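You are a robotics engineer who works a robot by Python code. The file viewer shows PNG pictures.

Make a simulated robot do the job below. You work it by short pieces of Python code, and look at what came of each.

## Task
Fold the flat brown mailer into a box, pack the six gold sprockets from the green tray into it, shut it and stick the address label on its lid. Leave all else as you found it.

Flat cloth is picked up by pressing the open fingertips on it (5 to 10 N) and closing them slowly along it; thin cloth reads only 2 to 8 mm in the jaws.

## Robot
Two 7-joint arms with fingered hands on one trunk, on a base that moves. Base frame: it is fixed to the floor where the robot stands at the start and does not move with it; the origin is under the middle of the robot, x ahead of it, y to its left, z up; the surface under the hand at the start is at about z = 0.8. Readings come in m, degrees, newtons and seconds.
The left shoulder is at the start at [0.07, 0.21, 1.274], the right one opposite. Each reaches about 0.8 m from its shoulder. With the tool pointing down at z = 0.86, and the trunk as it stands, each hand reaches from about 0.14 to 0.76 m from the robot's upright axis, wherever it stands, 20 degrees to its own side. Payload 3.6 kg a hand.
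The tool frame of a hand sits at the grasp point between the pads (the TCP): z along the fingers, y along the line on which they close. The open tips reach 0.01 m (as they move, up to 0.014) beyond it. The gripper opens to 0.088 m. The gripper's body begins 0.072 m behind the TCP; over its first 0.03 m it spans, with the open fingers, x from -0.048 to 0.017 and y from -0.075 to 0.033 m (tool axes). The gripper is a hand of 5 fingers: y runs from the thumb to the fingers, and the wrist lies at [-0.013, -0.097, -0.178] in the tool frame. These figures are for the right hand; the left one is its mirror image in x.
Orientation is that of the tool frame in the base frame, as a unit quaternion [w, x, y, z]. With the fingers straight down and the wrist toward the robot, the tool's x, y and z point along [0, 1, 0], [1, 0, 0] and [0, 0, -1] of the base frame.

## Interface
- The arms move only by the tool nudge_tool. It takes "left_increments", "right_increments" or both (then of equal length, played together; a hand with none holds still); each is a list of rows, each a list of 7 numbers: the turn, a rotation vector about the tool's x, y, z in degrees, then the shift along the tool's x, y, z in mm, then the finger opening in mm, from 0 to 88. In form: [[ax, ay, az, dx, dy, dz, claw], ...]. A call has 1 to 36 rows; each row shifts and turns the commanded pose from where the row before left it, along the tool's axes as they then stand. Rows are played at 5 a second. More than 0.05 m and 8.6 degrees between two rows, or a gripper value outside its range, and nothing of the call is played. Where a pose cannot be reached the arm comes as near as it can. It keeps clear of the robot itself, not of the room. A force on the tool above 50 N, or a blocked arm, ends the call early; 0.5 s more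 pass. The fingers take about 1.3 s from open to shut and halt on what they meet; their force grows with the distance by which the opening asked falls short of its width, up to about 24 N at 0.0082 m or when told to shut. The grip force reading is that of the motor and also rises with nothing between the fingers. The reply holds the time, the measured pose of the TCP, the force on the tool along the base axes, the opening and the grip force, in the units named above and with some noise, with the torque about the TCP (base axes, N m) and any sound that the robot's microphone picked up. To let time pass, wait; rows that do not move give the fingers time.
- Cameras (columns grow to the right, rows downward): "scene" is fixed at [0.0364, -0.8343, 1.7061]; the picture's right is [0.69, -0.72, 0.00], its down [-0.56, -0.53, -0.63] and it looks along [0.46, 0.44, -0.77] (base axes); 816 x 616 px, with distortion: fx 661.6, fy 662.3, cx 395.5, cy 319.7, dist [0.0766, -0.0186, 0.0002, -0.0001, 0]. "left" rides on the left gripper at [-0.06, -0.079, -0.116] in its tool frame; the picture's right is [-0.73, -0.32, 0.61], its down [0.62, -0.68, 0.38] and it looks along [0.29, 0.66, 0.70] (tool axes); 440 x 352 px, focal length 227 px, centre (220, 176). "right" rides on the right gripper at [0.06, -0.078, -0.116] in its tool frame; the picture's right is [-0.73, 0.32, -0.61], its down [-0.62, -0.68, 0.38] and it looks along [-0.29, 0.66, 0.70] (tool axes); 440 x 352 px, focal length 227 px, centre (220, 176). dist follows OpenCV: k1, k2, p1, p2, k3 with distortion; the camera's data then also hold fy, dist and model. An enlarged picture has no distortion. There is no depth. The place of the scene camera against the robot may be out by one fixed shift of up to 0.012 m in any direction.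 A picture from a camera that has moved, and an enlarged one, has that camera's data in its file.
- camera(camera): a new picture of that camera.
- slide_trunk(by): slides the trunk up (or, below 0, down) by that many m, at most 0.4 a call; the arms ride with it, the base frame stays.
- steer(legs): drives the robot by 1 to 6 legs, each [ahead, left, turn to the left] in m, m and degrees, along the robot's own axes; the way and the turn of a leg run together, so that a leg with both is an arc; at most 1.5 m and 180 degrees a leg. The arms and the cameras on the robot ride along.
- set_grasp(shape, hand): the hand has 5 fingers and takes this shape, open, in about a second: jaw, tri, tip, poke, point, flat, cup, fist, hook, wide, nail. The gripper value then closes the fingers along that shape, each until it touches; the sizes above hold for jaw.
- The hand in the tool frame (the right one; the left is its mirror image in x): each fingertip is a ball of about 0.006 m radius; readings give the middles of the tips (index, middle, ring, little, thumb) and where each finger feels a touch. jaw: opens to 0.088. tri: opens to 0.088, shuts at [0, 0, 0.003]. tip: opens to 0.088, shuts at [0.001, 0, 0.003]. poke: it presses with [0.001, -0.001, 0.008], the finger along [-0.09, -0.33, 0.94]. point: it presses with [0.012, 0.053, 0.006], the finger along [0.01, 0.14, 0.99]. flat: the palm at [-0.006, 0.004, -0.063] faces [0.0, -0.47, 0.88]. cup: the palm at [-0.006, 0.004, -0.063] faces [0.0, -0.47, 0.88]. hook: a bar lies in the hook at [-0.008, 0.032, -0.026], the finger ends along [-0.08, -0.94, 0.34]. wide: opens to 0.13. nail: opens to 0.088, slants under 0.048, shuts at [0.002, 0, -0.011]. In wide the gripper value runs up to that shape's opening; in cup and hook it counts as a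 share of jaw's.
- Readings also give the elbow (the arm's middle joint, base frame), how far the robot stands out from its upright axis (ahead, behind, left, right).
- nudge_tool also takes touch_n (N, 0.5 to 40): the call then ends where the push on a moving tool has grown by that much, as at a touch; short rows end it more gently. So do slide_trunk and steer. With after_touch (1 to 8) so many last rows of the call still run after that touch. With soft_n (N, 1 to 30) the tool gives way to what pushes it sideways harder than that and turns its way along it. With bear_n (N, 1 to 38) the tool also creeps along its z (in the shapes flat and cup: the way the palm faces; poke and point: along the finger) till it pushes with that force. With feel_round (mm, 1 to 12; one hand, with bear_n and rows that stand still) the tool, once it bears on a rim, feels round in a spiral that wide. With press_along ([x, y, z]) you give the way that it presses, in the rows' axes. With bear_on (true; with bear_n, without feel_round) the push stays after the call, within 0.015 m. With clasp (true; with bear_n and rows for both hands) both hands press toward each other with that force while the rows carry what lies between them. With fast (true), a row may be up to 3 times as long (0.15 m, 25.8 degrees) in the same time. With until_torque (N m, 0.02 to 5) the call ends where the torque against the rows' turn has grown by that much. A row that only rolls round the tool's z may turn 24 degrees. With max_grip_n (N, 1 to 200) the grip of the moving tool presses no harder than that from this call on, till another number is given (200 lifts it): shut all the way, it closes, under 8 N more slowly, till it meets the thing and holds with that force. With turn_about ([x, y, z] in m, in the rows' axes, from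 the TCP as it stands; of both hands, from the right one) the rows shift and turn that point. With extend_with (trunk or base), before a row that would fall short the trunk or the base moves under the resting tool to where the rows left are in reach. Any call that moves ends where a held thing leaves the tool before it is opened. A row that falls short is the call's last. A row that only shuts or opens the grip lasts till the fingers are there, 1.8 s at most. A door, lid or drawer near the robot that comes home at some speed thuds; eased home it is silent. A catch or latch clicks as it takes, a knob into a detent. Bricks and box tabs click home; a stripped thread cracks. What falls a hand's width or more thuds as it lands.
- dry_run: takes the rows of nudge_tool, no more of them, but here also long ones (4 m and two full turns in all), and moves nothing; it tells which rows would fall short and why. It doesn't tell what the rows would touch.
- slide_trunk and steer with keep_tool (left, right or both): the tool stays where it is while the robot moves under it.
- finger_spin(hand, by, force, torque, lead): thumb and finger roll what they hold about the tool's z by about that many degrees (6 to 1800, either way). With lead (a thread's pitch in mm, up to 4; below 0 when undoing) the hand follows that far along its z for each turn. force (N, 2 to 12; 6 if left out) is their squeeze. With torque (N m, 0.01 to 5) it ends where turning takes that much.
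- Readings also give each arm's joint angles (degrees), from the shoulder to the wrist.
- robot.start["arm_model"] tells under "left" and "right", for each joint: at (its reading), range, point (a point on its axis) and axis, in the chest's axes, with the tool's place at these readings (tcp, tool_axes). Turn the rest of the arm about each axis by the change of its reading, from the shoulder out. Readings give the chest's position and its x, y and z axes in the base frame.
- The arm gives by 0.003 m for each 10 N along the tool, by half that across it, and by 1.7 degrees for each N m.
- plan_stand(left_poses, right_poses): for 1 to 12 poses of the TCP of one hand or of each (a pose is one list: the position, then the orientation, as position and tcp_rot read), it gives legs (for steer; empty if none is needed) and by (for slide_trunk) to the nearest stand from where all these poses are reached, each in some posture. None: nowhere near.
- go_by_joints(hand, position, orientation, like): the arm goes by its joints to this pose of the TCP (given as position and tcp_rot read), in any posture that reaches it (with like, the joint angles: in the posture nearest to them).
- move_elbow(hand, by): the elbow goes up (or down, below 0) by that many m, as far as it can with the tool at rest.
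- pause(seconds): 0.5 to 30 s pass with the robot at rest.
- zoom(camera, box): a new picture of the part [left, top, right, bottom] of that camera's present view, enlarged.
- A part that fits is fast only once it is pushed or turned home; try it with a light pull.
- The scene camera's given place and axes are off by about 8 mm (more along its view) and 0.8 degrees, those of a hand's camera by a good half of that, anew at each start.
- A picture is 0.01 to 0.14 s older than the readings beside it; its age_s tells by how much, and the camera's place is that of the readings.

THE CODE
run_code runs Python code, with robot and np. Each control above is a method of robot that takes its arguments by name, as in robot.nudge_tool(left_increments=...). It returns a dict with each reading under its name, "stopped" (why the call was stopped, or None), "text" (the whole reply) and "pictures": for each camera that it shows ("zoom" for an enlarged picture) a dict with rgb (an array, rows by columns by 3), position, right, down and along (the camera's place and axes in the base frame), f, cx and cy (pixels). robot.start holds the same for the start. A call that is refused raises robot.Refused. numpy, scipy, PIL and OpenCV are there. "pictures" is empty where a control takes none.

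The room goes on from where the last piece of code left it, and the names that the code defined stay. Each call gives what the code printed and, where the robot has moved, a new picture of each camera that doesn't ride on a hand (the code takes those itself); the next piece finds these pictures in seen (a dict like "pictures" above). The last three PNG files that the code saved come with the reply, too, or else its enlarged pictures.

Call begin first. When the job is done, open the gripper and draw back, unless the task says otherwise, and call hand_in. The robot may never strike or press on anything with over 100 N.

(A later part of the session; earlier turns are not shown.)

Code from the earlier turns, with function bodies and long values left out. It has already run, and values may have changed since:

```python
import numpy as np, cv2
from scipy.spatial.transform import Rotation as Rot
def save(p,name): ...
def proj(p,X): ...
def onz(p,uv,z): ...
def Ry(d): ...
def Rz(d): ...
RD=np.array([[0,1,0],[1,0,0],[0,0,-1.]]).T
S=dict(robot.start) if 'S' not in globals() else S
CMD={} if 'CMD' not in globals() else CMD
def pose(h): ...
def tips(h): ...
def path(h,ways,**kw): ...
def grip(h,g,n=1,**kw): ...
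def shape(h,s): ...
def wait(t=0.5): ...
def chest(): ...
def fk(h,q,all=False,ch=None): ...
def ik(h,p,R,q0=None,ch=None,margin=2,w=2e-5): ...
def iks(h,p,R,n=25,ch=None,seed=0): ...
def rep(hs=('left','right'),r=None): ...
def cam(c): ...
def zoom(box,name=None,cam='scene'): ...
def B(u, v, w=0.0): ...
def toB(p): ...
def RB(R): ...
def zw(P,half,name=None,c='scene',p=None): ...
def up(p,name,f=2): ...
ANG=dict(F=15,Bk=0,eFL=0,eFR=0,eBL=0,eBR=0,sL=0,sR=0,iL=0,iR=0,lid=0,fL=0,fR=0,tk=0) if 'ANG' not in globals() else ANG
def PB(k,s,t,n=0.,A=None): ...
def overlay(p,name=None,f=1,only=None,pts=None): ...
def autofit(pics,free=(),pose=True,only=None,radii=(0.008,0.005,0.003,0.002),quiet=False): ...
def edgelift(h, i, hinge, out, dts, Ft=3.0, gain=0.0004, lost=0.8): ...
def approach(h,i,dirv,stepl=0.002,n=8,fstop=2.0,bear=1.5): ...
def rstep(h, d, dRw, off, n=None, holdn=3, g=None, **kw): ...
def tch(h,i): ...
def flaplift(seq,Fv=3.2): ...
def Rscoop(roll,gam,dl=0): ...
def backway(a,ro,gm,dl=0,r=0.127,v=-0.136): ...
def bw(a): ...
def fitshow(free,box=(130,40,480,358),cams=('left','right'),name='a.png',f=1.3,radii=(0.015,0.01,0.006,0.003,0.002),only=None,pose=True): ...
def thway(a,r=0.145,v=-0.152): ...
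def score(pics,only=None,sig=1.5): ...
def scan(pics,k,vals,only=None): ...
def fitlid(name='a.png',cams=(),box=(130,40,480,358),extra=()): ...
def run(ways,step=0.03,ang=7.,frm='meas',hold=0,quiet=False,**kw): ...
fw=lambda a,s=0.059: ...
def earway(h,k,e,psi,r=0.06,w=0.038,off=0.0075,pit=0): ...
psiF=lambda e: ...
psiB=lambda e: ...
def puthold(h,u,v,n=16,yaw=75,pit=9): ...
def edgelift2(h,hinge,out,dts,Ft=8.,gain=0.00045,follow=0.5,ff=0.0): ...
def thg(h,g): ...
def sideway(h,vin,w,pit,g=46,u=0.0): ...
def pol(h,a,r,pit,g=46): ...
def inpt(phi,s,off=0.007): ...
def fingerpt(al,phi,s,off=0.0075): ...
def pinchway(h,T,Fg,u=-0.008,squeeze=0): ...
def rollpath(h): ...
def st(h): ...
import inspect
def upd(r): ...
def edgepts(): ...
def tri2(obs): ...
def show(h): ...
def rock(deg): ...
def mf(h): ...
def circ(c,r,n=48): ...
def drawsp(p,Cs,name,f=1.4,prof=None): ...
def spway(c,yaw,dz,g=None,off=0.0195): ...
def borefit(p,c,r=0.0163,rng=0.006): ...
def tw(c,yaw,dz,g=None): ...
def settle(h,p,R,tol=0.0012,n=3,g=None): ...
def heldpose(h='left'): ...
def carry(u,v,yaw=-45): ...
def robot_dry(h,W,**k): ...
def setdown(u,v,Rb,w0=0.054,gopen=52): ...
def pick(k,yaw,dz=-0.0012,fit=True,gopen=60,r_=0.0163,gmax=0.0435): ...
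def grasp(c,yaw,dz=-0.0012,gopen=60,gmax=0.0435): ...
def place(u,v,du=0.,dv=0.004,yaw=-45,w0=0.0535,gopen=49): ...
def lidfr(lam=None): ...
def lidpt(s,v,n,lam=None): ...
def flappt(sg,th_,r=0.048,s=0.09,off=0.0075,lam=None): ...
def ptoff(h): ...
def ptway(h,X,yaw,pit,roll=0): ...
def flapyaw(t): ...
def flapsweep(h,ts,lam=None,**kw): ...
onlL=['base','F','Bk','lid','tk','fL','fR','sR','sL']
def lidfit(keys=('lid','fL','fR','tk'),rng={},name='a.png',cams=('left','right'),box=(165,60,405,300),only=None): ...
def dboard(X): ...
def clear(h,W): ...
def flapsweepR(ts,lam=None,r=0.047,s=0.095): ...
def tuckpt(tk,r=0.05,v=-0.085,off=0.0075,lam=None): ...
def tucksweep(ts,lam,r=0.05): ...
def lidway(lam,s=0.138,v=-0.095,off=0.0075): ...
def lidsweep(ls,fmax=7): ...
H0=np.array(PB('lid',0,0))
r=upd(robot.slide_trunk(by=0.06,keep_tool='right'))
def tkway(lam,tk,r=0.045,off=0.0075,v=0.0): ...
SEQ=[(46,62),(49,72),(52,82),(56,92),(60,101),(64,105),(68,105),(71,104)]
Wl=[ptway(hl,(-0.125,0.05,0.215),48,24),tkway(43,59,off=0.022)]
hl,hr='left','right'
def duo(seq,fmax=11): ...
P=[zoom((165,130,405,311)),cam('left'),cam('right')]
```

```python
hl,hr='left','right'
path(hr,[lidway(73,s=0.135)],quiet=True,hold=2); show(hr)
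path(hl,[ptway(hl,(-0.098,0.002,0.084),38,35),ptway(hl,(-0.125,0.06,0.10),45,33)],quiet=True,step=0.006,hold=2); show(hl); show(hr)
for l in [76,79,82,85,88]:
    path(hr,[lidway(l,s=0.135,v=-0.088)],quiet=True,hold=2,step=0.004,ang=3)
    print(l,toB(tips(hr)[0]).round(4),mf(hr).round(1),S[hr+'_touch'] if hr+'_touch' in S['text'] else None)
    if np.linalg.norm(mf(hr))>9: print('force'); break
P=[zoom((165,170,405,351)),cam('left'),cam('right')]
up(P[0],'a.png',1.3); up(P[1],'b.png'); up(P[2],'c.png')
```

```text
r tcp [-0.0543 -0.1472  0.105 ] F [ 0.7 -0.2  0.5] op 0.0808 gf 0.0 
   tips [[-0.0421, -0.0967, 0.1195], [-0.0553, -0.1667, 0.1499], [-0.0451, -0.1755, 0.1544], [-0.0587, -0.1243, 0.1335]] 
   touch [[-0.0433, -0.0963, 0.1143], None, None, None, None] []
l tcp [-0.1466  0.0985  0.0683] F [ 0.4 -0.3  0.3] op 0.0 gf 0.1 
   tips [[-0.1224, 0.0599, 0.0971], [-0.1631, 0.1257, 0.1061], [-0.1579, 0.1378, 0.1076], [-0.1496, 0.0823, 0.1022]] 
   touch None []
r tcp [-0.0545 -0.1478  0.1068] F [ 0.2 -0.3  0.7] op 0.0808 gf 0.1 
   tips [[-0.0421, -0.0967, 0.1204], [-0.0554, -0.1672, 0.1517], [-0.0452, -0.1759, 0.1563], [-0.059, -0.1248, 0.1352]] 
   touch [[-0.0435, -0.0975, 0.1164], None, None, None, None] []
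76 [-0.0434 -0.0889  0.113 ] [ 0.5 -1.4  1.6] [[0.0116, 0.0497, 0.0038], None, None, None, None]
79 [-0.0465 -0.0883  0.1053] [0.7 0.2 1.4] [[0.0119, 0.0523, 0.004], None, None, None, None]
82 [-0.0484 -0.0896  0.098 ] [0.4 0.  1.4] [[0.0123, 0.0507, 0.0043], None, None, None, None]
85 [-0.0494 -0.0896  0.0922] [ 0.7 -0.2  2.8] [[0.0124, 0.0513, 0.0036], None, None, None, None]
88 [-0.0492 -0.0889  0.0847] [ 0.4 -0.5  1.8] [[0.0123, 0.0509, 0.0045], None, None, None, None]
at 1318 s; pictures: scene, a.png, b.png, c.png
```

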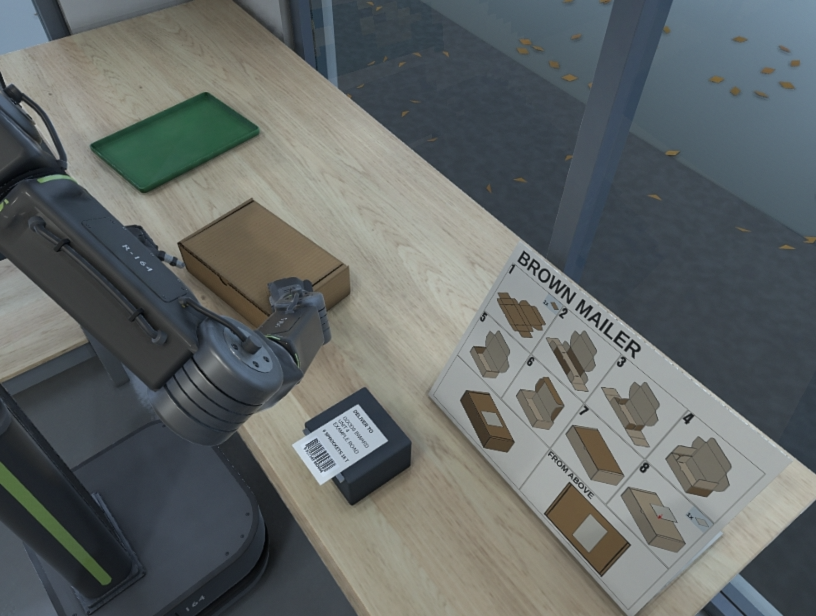

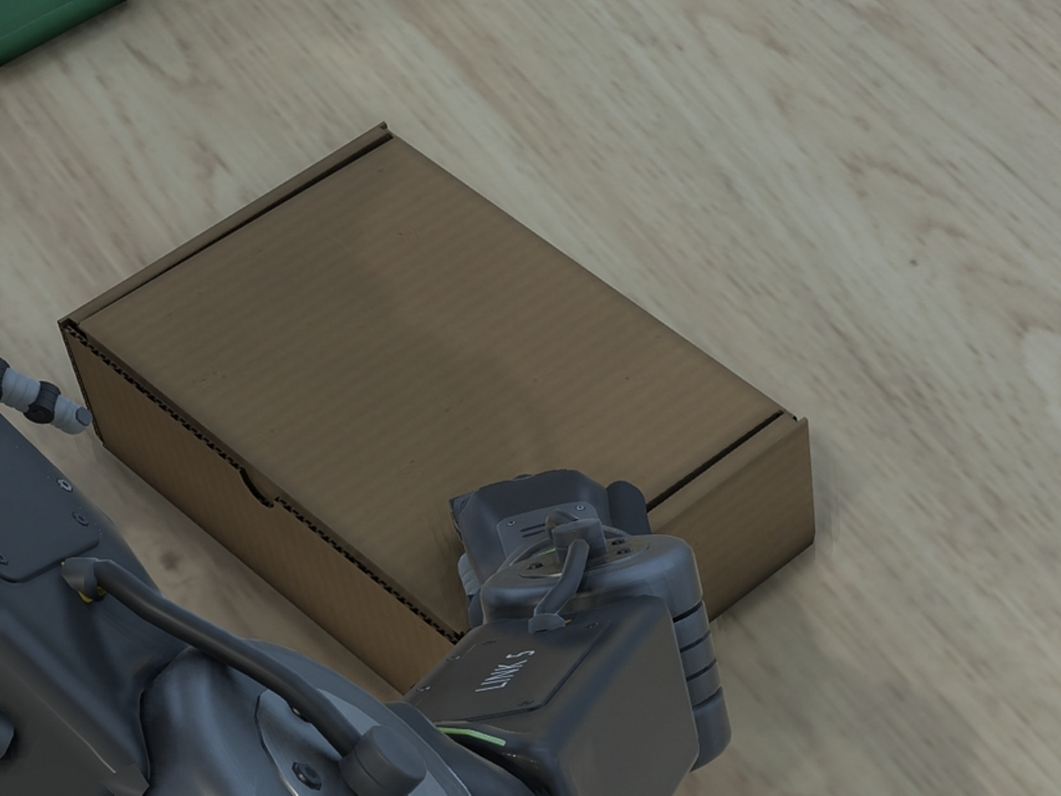

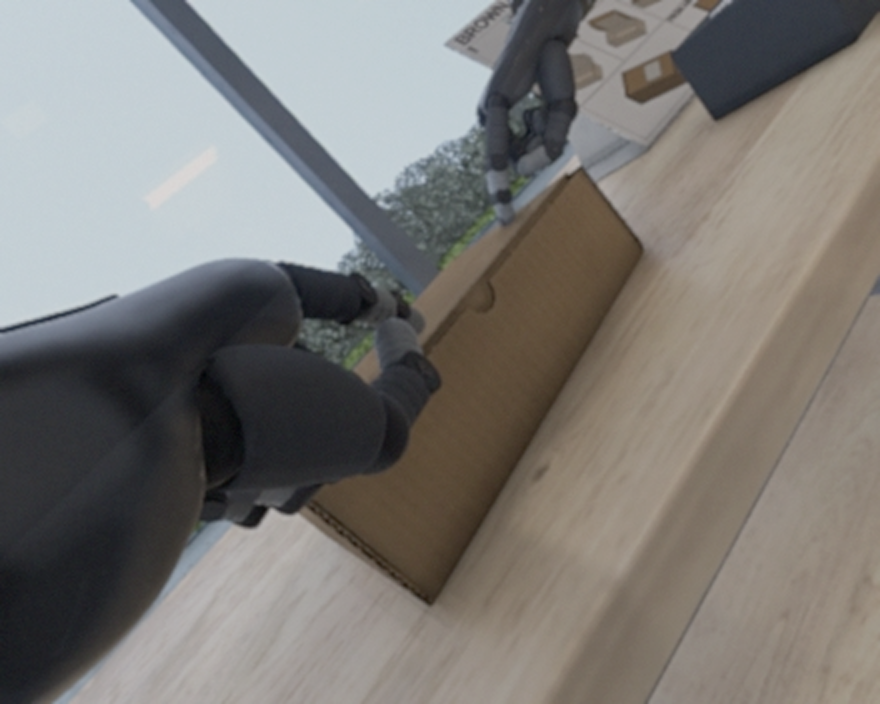

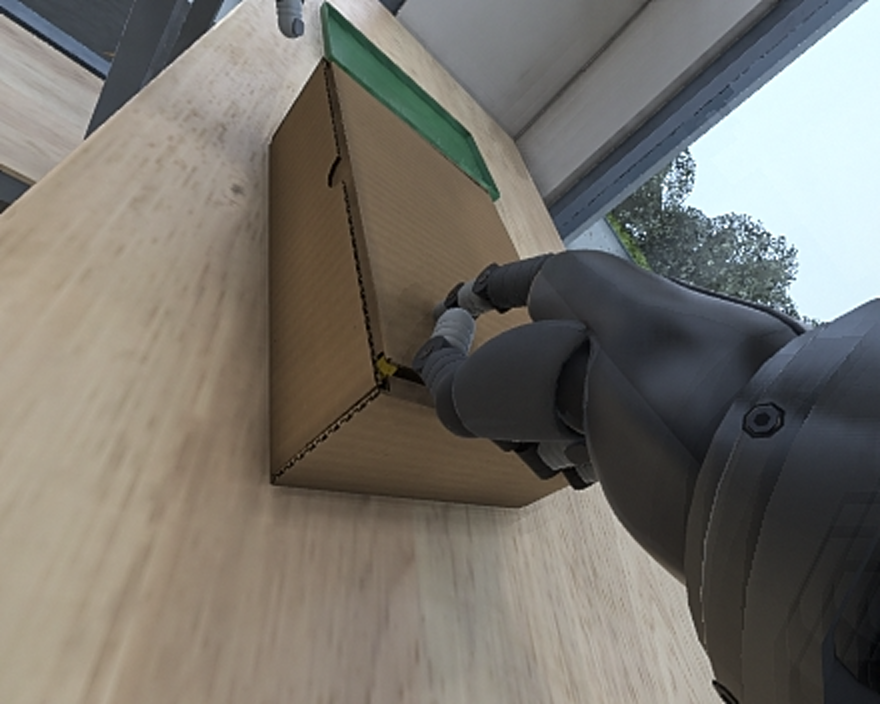

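```python
hr='right'
for i in range(7):
    rstep(hr,np.array([0,0,-0.0015]),np.eye(3),np.zeros(3))
    print(toB(tips(hr)[0]).round(4),mf(hr).round(1),S[hr+'_touch'] if hr+'_touch' in S['text'] else None)
    if mf(hr)[2]>6: break
onlC=['base','F','Bk','lid','sR','sL']
wait(2)
P=[zoom((165,170,405,351)),cam('left'),cam('right')]; up(P[2],'a.png')
p,R=pose(hr); path(hr,[(p+[0,0,0.03],R)],quiet=True,step=0.004,hold=5); wait(2)
P=[zoom((165,170,405,351)),cam('left'),cam('right')]; up(P[2],'b.png'); up(P[0],'c.png',1.3)
```

```text
[-0.0487 -0.0879  0.0832] [-0.2 -0.9  1.9] [[0.012, 0.0517, 0.0033], None, None, None, None]
[-0.0499 -0.0884  0.0815] [ 0.5 -0.2  2. ] [[0.012, 0.0513, 0.0043], None, None, None, None]
[-0.0498 -0.0884  0.0797] [ 0.2 -0.2  1.9] [[0.0127, 0.0518, 0.0053], None, None, None, None]
[-0.0482 -0.0897  0.0786] [0.6 0.6 1.1] [[0.0109, 0.0502, 0.0059], None, None, None, None]
[-0.0495 -0.0881  0.0776] [-0.1 -0.5  1.7] [[0.012, 0.0513, 0.0036], None, None, None, None]
[-0.0492 -0.089   0.0764] [-0.5 -0.6  3.3] [[0.0108, 0.0514, 0.0029], None, None, None, None]
[-0.0497 -0.0876  0.0757] [-0.5 -0.8  5.5] [[0.0127, 0.0517, 0.003], None, None, None, None]
at 1332 s; pictures: scene, a.png, b.png, c.png
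```

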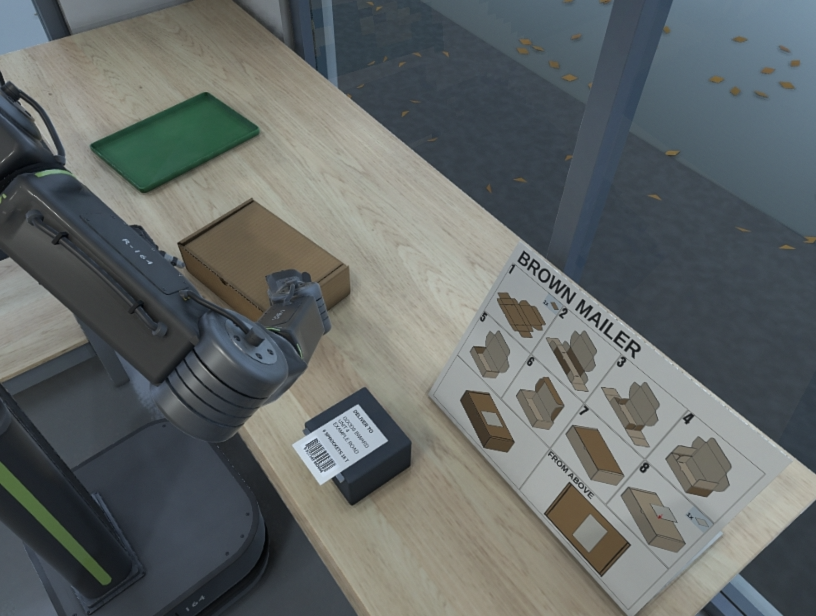

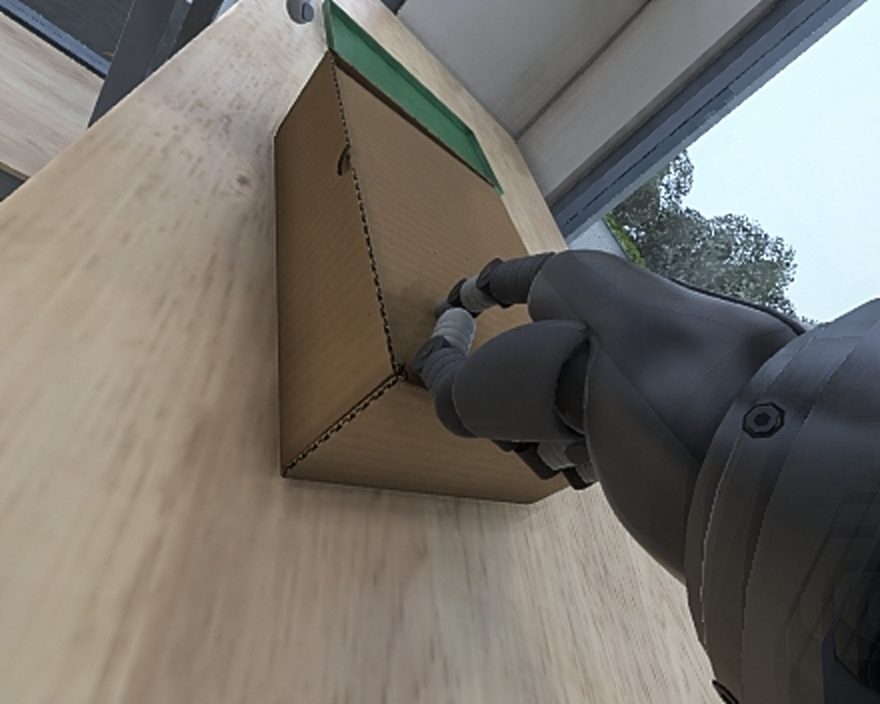

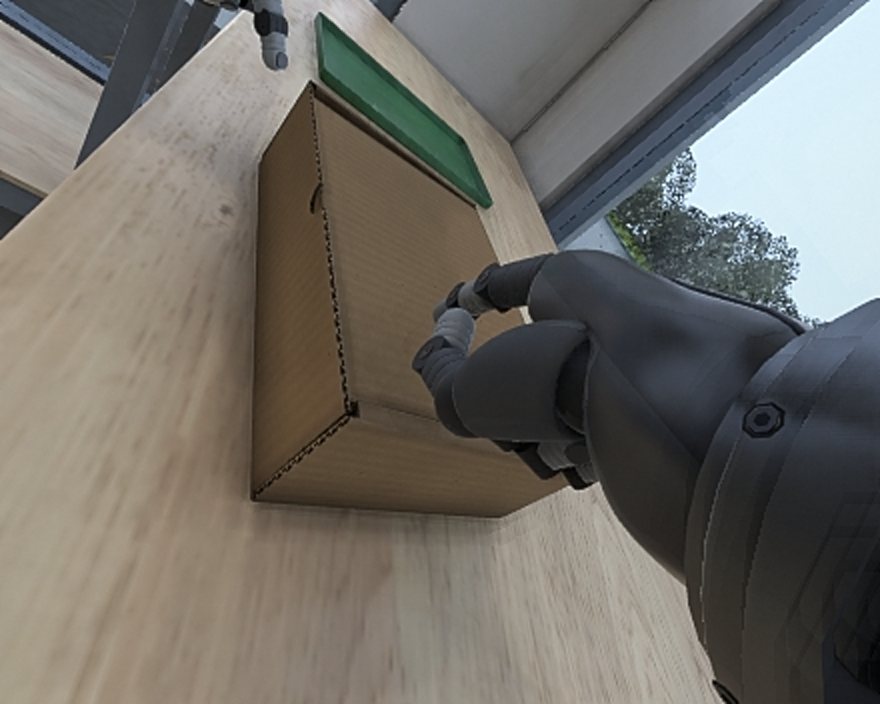

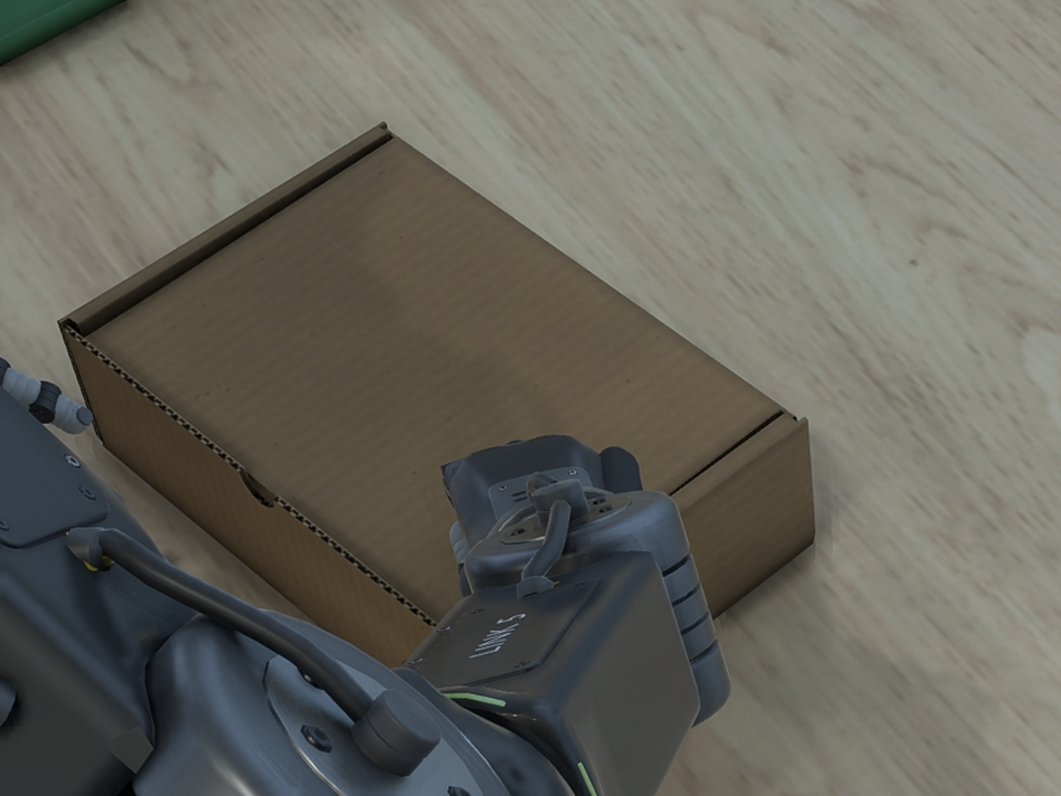

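```python
ANG['lid']=91; ANG['tk']=90; ANG['fL']=93; ANG['fR']=95
zL=zoom((280,380,420,515)); up(zL,'a.png',1.4); print(np.asarray(zL['rgb']).shape)
zI=zoom((530,470,660,580)); up(zI,'b.png',1.2)
zl=zw(np.array([0.36,-0.475,0.86]),50,c='left'); up(zl,'c.png')
```

```text
(612, 816, 3)
at 1332 s; pictures: a.png, b.png, c.png
```

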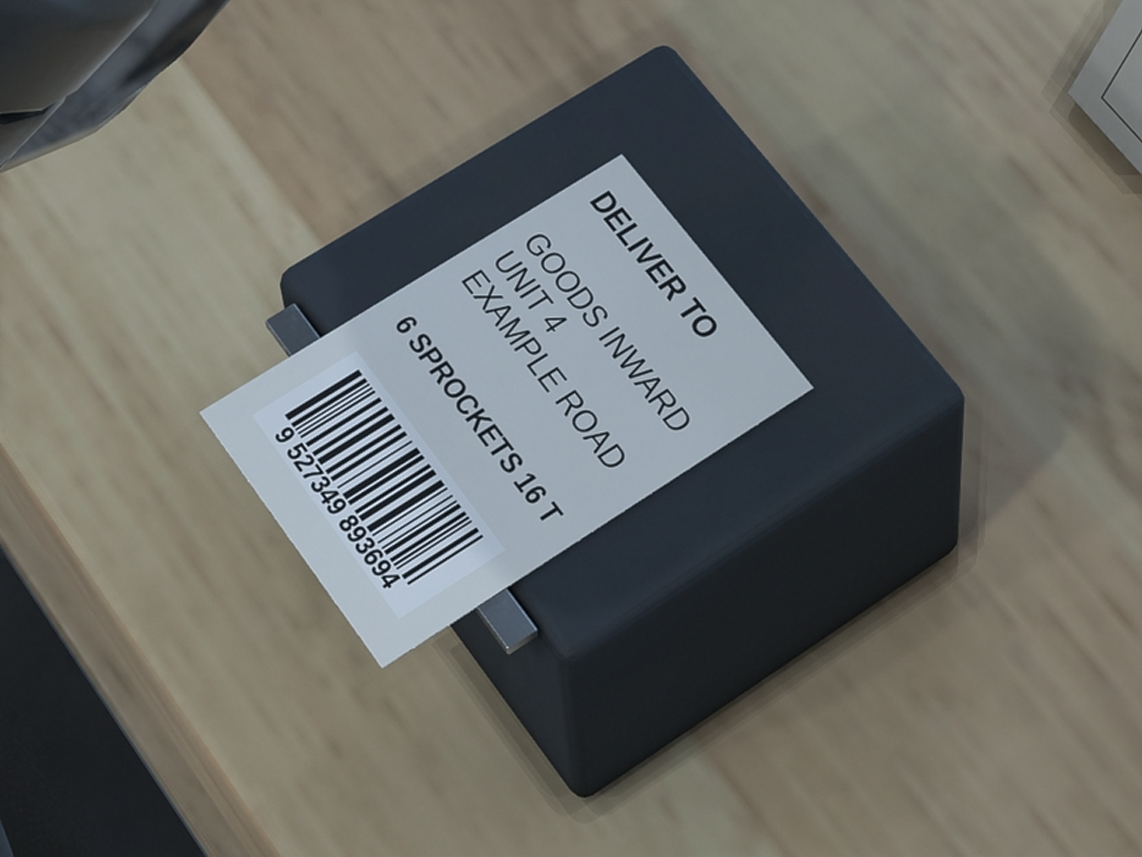

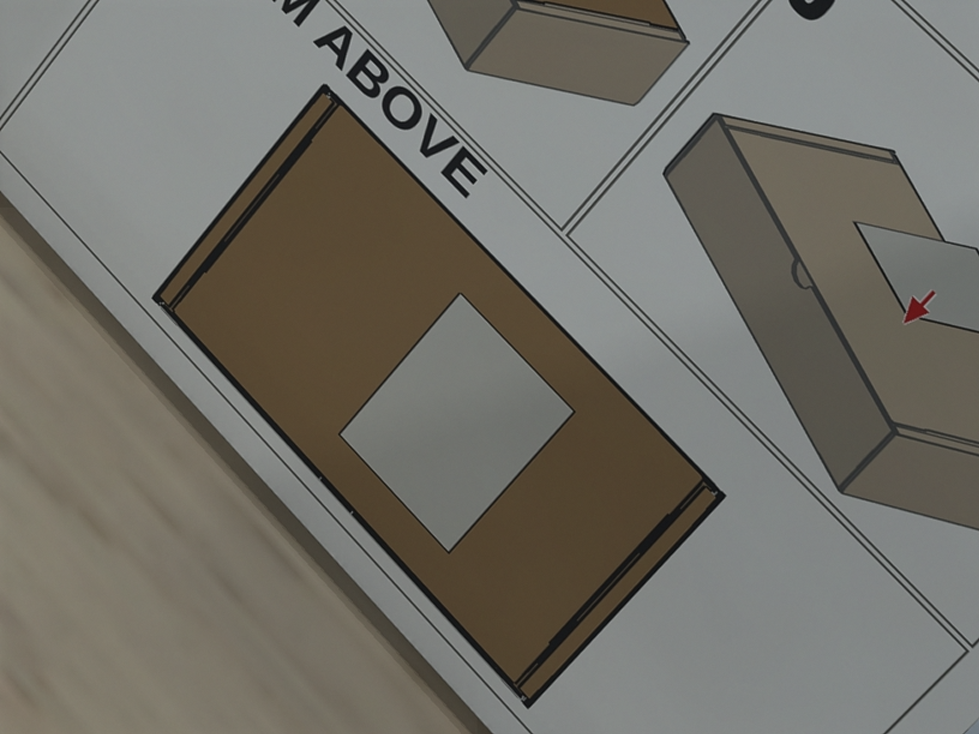

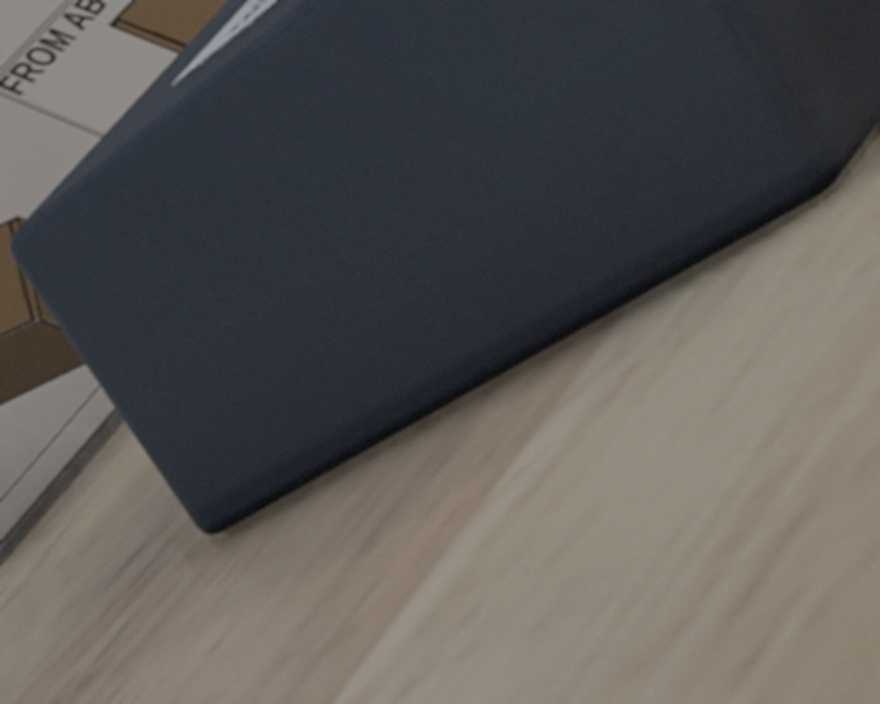

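```python
src=np.float32([[155,298],[325,87],[724,495],[528,706]]); dst=np.float32([[-0.087,0.134],[0.087,0.134],[0.087,-0.134],[-0.087,-0.134]])
Hm=cv2.getPerspectiveTransform(src,dst)
print('label on sheet (u,v):',cv2.perspectiveTransform(np.float32([[[340,434],[461,293],[574,411],[449,552]]]),Hm)[0].round(4).tolist())
for top,bot in [((571,657),(585,797)),((963,398),(957,549))]:
    Xb=np.array(onz(zL,np.array(bot)/1.4,0.8)).reshape(-1)
    zs_=np.arange(0.84,0.90,0.0005); e=[np.linalg.norm(proj(zL,np.r_[Xb[:2],z])[0]*1.4-top) for z in zs_]; print(Xb.round(4),zs_[np.argmin(e)],min(e))
pl=cam('left'); up(pl,'a.png')
LC=[(200,411),(622,154),(813,388),(383,667)]
for z in (0.87,0.875,0.88):
    C=np.array([np.array(onz(zL,np.array(c)/1.4,z)).reshape(-1) for c in LC]); print(z,C[:,:2].round(4).tolist(),[round(float(np.linalg.norm(C[i]-C[(i+1)%4])),4) for i in range(4)], (proj(pl,C)*2).round(0).tolist())
print(tri2([(zL,np.array(LC[1])/1.4),(zl,np.array((171,85))/2)]))
```

```text
label on sheet (u,v): [[-0.05790000036358833, 0.017799999564886093], [0.058400001376867294, 0.01759999990463257], [0.057999998331069946, -0.058800000697374344], [-0.05790000036358833, -0.05900000035762787]]
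[ 0.2982 -0.5276  0.8   ] 0.8724999999999964 2.424496339962263
[ 0.4025 -0.5482  0.8   ] 0.8734999999999963 0.38764585834009385
0.87 [[0.2842, -0.4233], [0.397, -0.4449], [0.3827, -0.5204], [0.27, -0.4989]] [0.1149, 0.0768, 0.1147, 0.0769] [[876.0, -110.0], [705.0, 26.0], [746.0, -19.0], [919.0, -161.0]]
0.875 [[0.2828, -0.4258], [0.3949, -0.4473], [0.3807, -0.5223], [0.2687, -0.501]] [0.1142, 0.0763, 0.114, 0.0765] [[876.0, -121.0], [705.0, 18.0], [746.0, -27.0], [918.0, -171.0]]
0.88 [[0.2814, -0.4283], [0.3929, -0.4496], [0.3787, -0.5242], [0.2674, -0.503]] [0.1135, 0.0759, 0.1134, 0.076] [[875.0, -132.0], [705.0, 9.0], [746.0, -34.0], [918.0, -181.0]]
[ 0.395  -0.4468  0.8733]
at 1332 s; pictures: a.png
```

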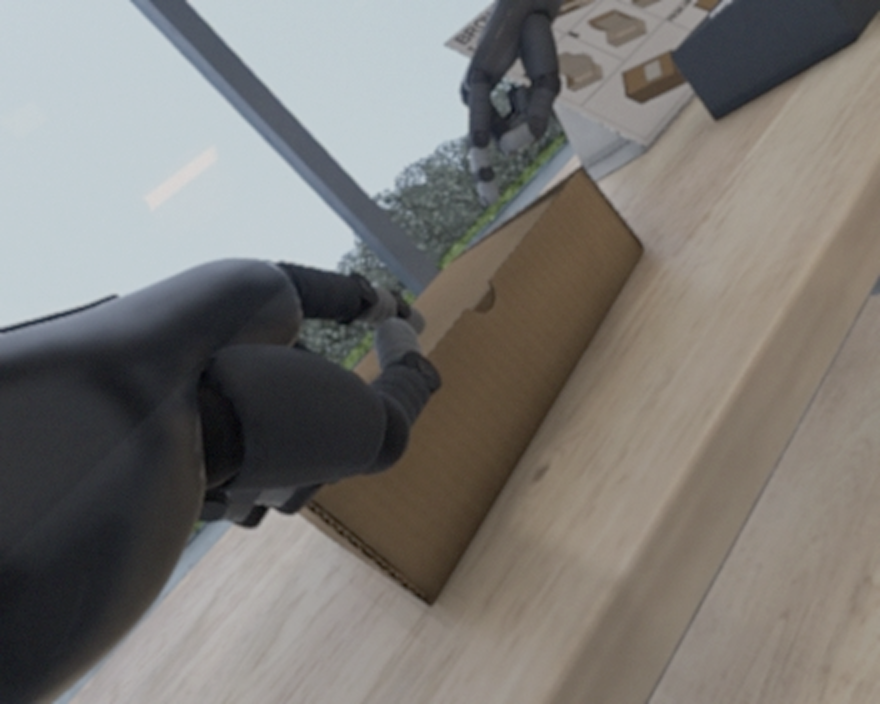

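```python
LZ=0.8735
LCw=np.array([np.array(onz(zL,np.array(c)/1.4,LZ)).reshape(-1) for c in LC])
LN=(LCw[0]+LCw[3])/2; LF=(LCw[1]+LCw[2])/2; LD=(LF-LN)/np.linalg.norm(LF-LN); LY=np.degrees(np.arctan2(LD[1],LD[0])); print(LN,LF,LY)
bar=np.array(onz(zL,np.array((510,643))/1.4,0.872)).reshape(-1); print('bar front',(bar-LN)@LD)
def quat(R): q=Rot.from_matrix(R).as_quat(); return [float(q[3]),*map(float,q[:3])]
for pit in (88,75):
    Rl=Rz(LY)@Ry(-pit)@RD
    poses=[list(map(float,LN+LD*d+np.array([0,0,dz])))+quat(Rl) for d,dz in [(-0.05,0),(0.01,0),(0.0,0.06)]]
    r=robot.plan_stand(right_poses=poses); print(pit,r['text'])
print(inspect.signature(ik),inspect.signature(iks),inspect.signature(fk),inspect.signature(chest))
am=robot.start['arm_model']['right']; print([j['range'] for j in am['joints']] if 'joints' in am else am)
print(S['chest position'],S['robot x, y, heading'],S['stands out'])
```

```text
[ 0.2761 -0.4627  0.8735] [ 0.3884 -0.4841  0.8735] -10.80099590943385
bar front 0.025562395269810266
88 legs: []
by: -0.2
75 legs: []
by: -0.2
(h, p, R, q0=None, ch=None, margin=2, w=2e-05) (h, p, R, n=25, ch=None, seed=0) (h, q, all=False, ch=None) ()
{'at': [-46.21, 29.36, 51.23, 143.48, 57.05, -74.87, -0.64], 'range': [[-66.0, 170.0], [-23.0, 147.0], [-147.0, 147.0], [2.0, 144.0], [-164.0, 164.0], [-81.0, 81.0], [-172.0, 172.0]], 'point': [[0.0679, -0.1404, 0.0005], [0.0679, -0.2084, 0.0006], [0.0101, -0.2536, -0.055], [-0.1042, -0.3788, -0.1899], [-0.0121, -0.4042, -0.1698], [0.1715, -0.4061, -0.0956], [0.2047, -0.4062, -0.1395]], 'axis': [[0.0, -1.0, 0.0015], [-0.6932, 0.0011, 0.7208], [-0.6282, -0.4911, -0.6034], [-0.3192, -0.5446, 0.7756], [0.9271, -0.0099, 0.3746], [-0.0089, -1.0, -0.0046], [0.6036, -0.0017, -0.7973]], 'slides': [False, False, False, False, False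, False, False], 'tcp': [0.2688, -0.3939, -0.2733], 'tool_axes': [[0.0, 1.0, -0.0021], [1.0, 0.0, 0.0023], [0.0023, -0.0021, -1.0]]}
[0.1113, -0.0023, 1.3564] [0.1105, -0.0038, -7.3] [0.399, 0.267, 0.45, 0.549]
at 1332 s; pictures: scene
```

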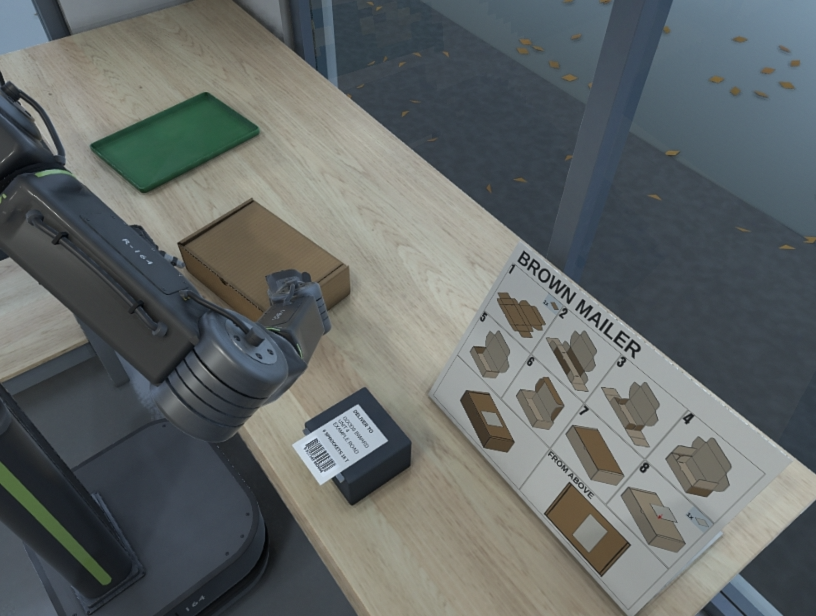

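```python
ch0=chest(); print(ch0)
RNG=np.array(robot.start['arm_model']['right']['range'])
Rl=Rz(LY)@Ry(-85)@RD
out=iks('right',LN+LD*0.01,Rl,n=4,ch=(ch0[0]+np.array([0,0,-0.25]),ch0[1])); print(type(out), out[:2])
o=fk('right',np.array(S['right_joint angles']),all=True); print(type(o),len(o),[np.shape(x) for x in o])
```

```text
(array([ 0.1113, -0.0023,  1.3564]), array([[ 0.9924,  0.1229,  0.0007],
       [-0.1229,  0.9924, -0.0007],
       [-0.0008,  0.0006,  1.    ]]))
<class 'list'> [(np.float64(11.55369375791543), array([-30.0008, -11.4463,  64.1078, 110.2613, -31.0562,  66.8304,  70.2621]), array([ 0.0168, -0.1652,  0.8355]))]
<class 'tuple'> 3 [(3,), (3, 3), (7, 3)]
at 1332 s; pictures: none, as the robot has not moved
```

```python
fw=np.array([np.cos(np.radians(-7.3)),np.sin(np.radians(-7.3)),0])
Rp=RB(Ry(-50)@RD); Pp=B(-0.048,-0.02,0.10)
for back in (0,0.11,0.2):
    for dz in (-0.15,-0.25,-0.33):
        ch=(ch0[0]-fw*back+np.array([0,0,dz]),ch0[1])
        a=iks('right',LN+LD*0.01,Rl,n=14,ch=ch); b=iks('right',Pp,Rp,n=14,ch=ch)
        print(back,dz)
        for nm,o in (('pick',a),('lay',b)):
            for m,q,e in sorted(o,key=lambda x:-x[0])[:3]: print('   ',nm,round(m),q.round(0),e.round(2))
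```

```text
0 -0.15
    pick 6 [-47.  17.  25.  87.  14.  75.  23.] [-0.05 -0.29  0.99]
    pick 5 [-33.  -2.  50.  87. -19.  76.  49.] [ 0.   -0.21  0.94]
    pick 4 [ -50.   22.   20.   87. -159.  -77. -163.] [-0.06 -0.31  1.  ]
    lay 12 [ -31.   22.  -37.  132.   99.   35. -103.] [ 0.01 -0.3   0.95]
    lay 12 [ -3.  41. -68. 132. -74. -67.  86.] [ 0.13 -0.4   0.96]
    lay 12 [ -3.  41. -67. 132. -74. -66.  86.] [ 0.13 -0.4   0.96]
0 -0.25
    pick 15 [-37.  -8.  57. 110. -23.  63.  62.] [-0.01 -0.18  0.85]
    pick 12 [-30. -11.  64. 110. -31.  67.  70.] [ 0.02 -0.17  0.84]
    pick 4 [ -61.   17.   33.  110. -160.  -62. -158.] [-0.1  -0.29  0.94]
0 -0.33
    pick 16 [-41.  -7.  61. 125. -21.  52.  70.] [-0.04 -0.18  0.79]
    pick 14 [-37.  -9.  64. 125. -26.  54.  76.] [-0.02 -0.18  0.77]
    pick 13 [-35. -10.  66. 125. -29.  55.  79.] [-0.01 -0.17  0.77]
0.11 -0.15
    pick 14 [-19.  -0.  47.  85. -28.  67.  48.] [-0.04 -0.21  0.91]
    pick 14 [-18.  -1.  48.  85. -29.  67.  49.] [-0.04 -0.21  0.91]
    pick 6 [  -8.   -8.   63.   85.  134.  -75. -120.] [ 0.02 -0.18  0.9 ]
    lay 23 [-11.  18. -34. 121. -58. -35.  65.] [ 0.   -0.28  0.91]
    lay 23 [ 11.  37. -61. 121. -58. -58.  85.] [ 0.09 -0.37  0.95]
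    lay 21 [-21.  -2. -18. 121. -35. -16.  26.] [-0.04 -0.17  0.91]
0.11 -0.25
    pick 26 [-29.   3.  44. 108. -20.  48.  52.] [-0.09 -0.22  0.83]
    pick 26 [-29.   3.  44. 108. -21.  48.  53.] [-0.09 -0.22  0.83]
    pick 16 [ -17.   -7.   56.  108.  138.  -57. -110.] [-0.03 -0.18  0.81]
    lay 8 [ 17.  37. -56. 136. -41. -67.  67.] [ 0.12 -0.38  0.86]
    lay 8 [ 13.  34. -52. 136. -41. -64.  63.] [ 0.1  -0.37  0.85]
    lay 8 [-18. -12. -17. 136. -12. -34.  -6.] [-0.01 -0.12  0.81]
0.11 -0.33
    pick 22 [-42.  15.  41. 122.   5.  33.  37.] [-0.14 -0.28  0.79]
    pick 22 [-30.   4.  49. 122. -28.  37.  67.] [-0.09 -0.23  0.75]
    pick 12 [ -6. -11.  68. 122. 117. -58. -85.] [ 0.03 -0.17  0.72]
0.2 -0.15
    pick 24 [-17.  20.  19.  77.   6.  57.  22.] [-0.12 -0.3   0.93]
    pick 23 [-14.  13.  27.  77.  -8.  58.  31.] [-0.1  -0.27  0.91]
    pick 4 [   9.   -8.   69.   76.  118.  -77. -120.] [ 0.01 -0.19  0.9 ]
    lay 37 [ 13.  26. -46. 107. -51. -42.  77.] [ 0.02 -0.32  0.93]
    lay 36 [  3.  13. -30. 107. -48. -30.  59.] [-0.01 -0.25  0.91]
    lay 28 [ 25.  33. -62. 107. -50. -53.  89.] [ 0.06 -0.35  0.97]
0.2 -0.25
    pick 42 [-24.  20.  26. 100.   4.  39.  28.] [-0.15 -0.3   0.84]
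    pick 38 [-21.  15.  31. 100.  -8.  39.  37.] [-0.14 -0.27  0.82]
    pick 19 [  -4.   -4.   52.  100.  128.  -53. -111.] [-0.05 -0.19  0.8 ]
    lay 23 [ 20.  27. -44. 121. -31. -54.  59.] [ 0.06 -0.33  0.85]
    lay 23 [ 17.  24. -39. 121. -31. -51.  54.] [ 0.05 -0.31  0.84]
    lay 23 [ 11.  17. -32. 121. -29. -47.  43.] [ 0.03 -0.28  0.82]
0.2 -0.33
    pick 30 [-24.  20.  33. 114.  -3.  25.  39.] [-0.15 -0.3   0.76]
    pick 30 [-22.  18.  35. 114. -11.  25.  46.] [-0.14 -0.29  0.75]
    pick 18 [ -0.  -5.  55. 114. 112. -48. -91.] [-0.03 -0.19  0.72]
    lay 16 [ 24.  19. -34. 128. -18. -62.  40.] [ 0.08 -0.3   0.77]
    lay 16 [ 16.   5. -24. 128. -16. -57.  21.] [ 0.06 -0.22  0.74]
    lay 15 [ 32.  29. -45. 128. -19. -66.  53.] [ 0.1  -0.34  0.8 ]
at 1332 s; pictures: none, as the robot has not moved
```

```python
hl,hr='left','right'
p,R=pose(hr)
Wr=[(p+[0,0,0.05],R),(np.array([0.50,-0.30,1.01]),Rz(25)@Ry(-35)@RD),(np.array([0.50,-0.36,1.04]),Rz(0)@Ry(-50)@RD)]
clear(hr,Wr); print(robot_dry(hr,Wr)['text'][:300])
p2,R2=pose(hl)
Wl=[(p2+[0,0.04,0.06],R2),(np.array([0.52,0.12,1.02]),Rz(-35)@Ry(-38)@RD),(np.array([0.64,0.12,1.14]),Rz(-30)@Ry(-42)@RD)]
print(robot_dry(hl,Wl)['text'][:300])
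```

```text
wrist [ 0.377 -0.364  1.087] dist [np.float64(0.292), np.float64(0.336), np.float64(0.266)]
wrist [ 0.341 -0.389  1.1  ] dist [np.float64(0.316), np.float64(0.329), np.float64(0.215)]
wrist [ 0.301 -0.373  1.08 ] dist [np.float64(0.344), np.float64(0.324), np.float64(0.226)]
every row is in reach
right fingertips at the last pose, as now bent (base frame): [[0.535, -0.349, 1.079], [0.461, -0.368, 1.066], [0.456, -0.381, 1.068], [0.453, -0.391, 1.07], [0.5, -0.346, 1.074]]
every row is in reach
left fingertips at the last pose, as now bent (base frame): [[0.669, 0.092, 1.176], [0.612, 0.147, 1.171], [0.615, 0.159, 1.173], [0.617, 0.17, 1.175], [0.636, 0.107, 1.175]]
at 1332 s; pictures: scene
```

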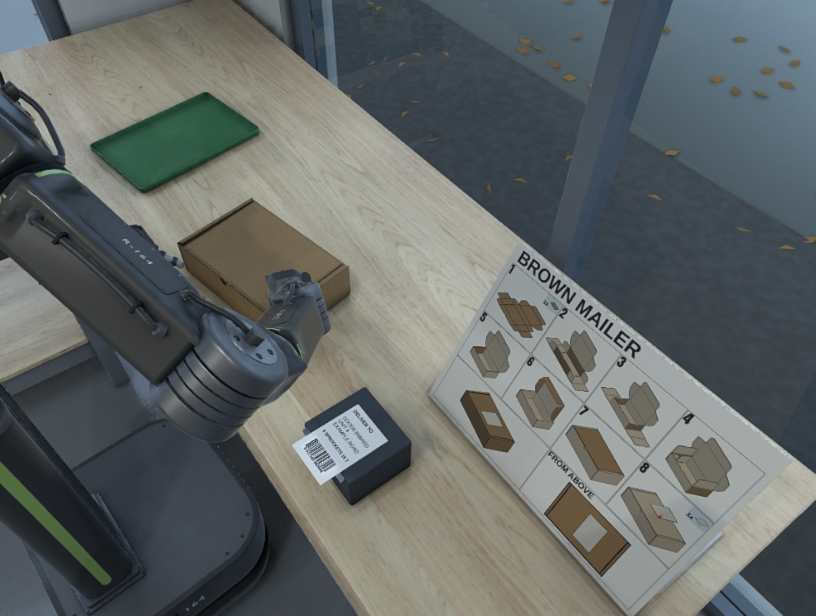

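```python
path(hr,Wr,quiet=True); path(hl,Wl,quiet=True,hold=1)
r=upd(robot.steer(legs=[[-0.11,0,0]])); CMD[hl]=pose(hl); CMD[hr]=pose(hr); print(r['stopped'],S['robot x, y, heading'],S['chest position']); rep([hl,hr]); print(S['left_elbow'],S['right_elbow'])
shape(hr,'tri')
Rl=Rz(LY)@Ry(-86)@RD
Wr=[(np.array([0.32,-0.42,1.06]),Rz(-8)@Ry(-72)@RD),(LN-LD*0.055+np.array([0,0,0.215]),Rl)]
print(robot_dry(hr,Wr)['text'][:500])
```

```text
None [-0.0026, 0.0149, -7.2] [0.0029, 0.0118, 1.3572]
L p [0.5316 0.1347 1.1399] F [-0.6, 0.9, -0.3] op 0.0 gf 0.1 J [ 21  67 -44 128 -12 -30  76]
R p [ 0.3934 -0.347   1.0403] F [0.8, 0.2, -1.1] op 0.0803 gf 0.1 J [-34  30  10 120 -37   0  67]
[0.1979, 0.4756, 1.2338] [-0.0967, -0.3438, 1.1213]
every row is in reach
right fingertips at the last pose, as now bent (base frame): [[0.228, -0.447, 1.137], [0.227, -0.461, 1.135], [0.171, -0.464, 1.085], [0.164, -0.473, 1.084], [0.221, -0.451, 1.04]]
at 1343 s; pictures: scene
```

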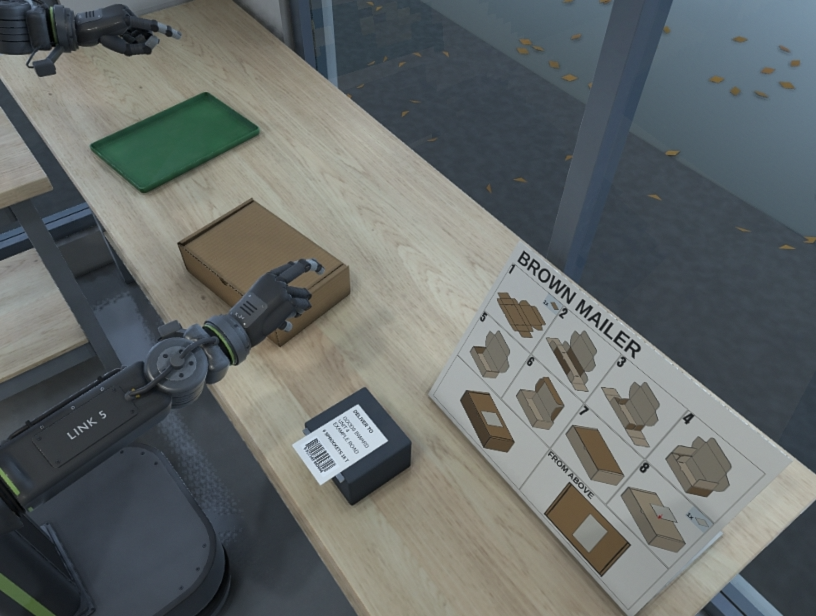

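```python
grip(hr,36)
path(hr,Wr,quiet=True,hold=1); rep(hr); print(S['right_elbow'])
r=upd(robot.slide_trunk(by=-0.19,touch_n=6)); CMD[hl]=pose(hl); CMD[hr]=pose(hr); print(r['stopped'],S['chest position']); rep([hl,hr]); print(S['left_elbow'],S['right_elbow'])
def drawpts(p,Ps,name,f=2,close=True):
    im=np.asarray(p['rgb'])
    if p.get('name')=='left': im=np.clip(255*(im/255.)**0.7*1.15,0,255).astype(np.uint8)
    im=cv2.resize(im,None,fx=f,fy=f,interpolation=cv2.INTER_CUBIC).copy()
    for Q in Ps:
        q=proj(p,np.array(Q))*f+(f-1)/2
        cv2.polylines(im,[np.round(q*8).astype(np.int32)],close,(255,0,0),1,cv2.LINE_AA,3)
    save(im,name)
pr=cam('right'); drawpts(pr,[LCw],'a.png'); print(np.array(S['right_fingertips']))
```

```text
R p [ 0.391  -0.3465  1.0411] F [-0.5, 0.3, 0.5] op 0.0361 gf 0.0 J [-34  30  10 120 -37   0  67]
   stop: None | left_mean force: [-0.04, 0.17, -0.01] ; right_mean force: [-0.08, -0.01, -0.03]
R p [ 0.2224 -0.4528  1.0872] F [-0.5, 0.0, -0.3] op 0.0366 gf 0.0 J [-35  -1  46 102 -16  62  49]
[-0.1185, -0.2011, 1.0951]
None [0.0018, 0.0131, 1.1702]
L p [0.5309 0.1353 0.9501] F [0.1, 0.5, 1.0] op 0.0 gf 0.1 J [ 20  67 -44 128 -12 -29  76]
R p [ 0.222  -0.4526  0.8991] F [0.0, 0.5, 1.2] op 0.0366 gf 0.1 J [-36   0  45 102 -15  62  48]
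[0.1994, 0.4745, 1.0468] [-0.1185, -0.2068, 0.9109]
[[ 0.0072  0.024   0.0028]
 [-0.0072  0.0239  0.0029]
 [-0.0206 -0.0059 -0.0462]
 [-0.0307 -0.0068 -0.0521]
 [-0.0009 -0.0249  0.0025]]
at 1362 s; pictures: scene, a.png
```

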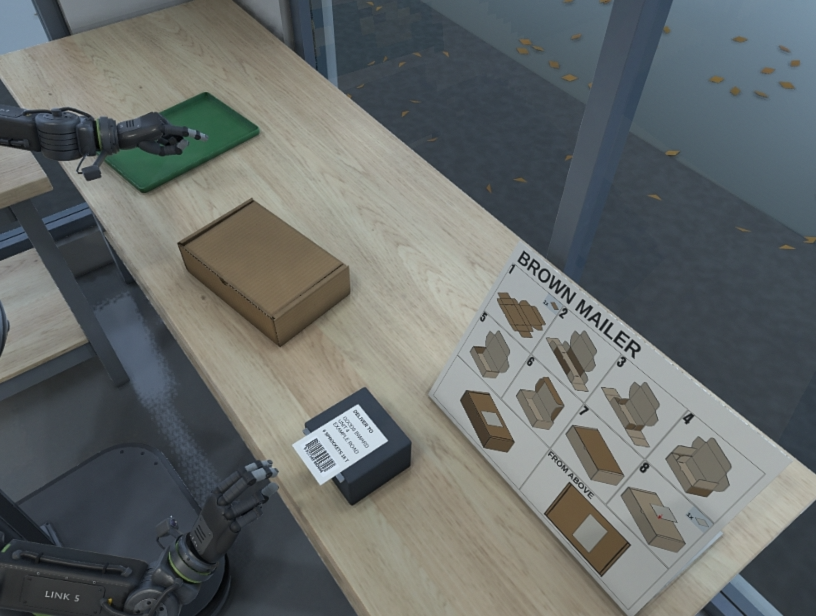

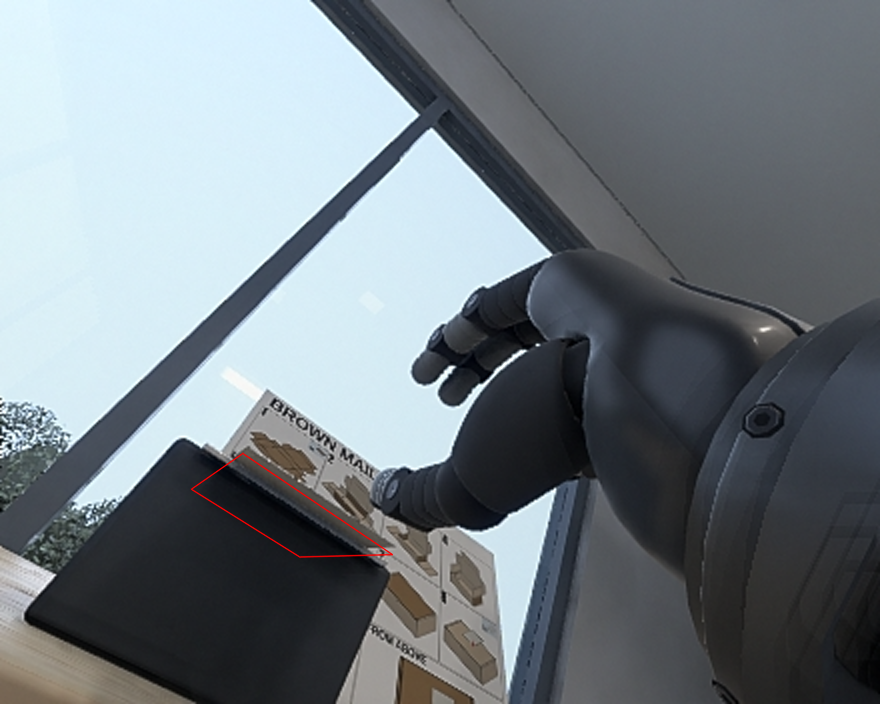

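```python
z=zoom((165,185,375,345)); P=[z,cam('left')]
autofit(P,['lid'],only=onlC,radii=(0.004,0.003,0.002),pose=True); H0=np.array(PB('lid',0,0)); overlay(z,'b.png',1.2,only=onlC)
hr='right'
path(hr,[(LN-LD*0.03+np.array([0,0,0.0]),Rl)],quiet=True,step=0.008,hold=3); rep(hr)
pr=cam('right'); zr=zw(LN,70,c='right',p=pr); drawpts(zr,[LCw],'a.png',2); up(zr,'c.png')
```

```text
fit n 609 med 0.55 moved [ 0.3 -0.6] 0.05 c [ 0.4992 -0.0989  0.8   ] yaw 0.18 {'lid': 93.3}
R p [ 0.2461 -0.4556  0.872 ] F [-0.2, 0.7, 0.3] op 0.0366 gf 0.1 J [-33   3  41  96 -13  62  43]
   stop: None | left_mean force: [0.1, -0.25, -0.1] ; right_mean force: [0.09, 0.06, -0.44]
at 1363 s; pictures: scene, b.png, a.png, c.png
```

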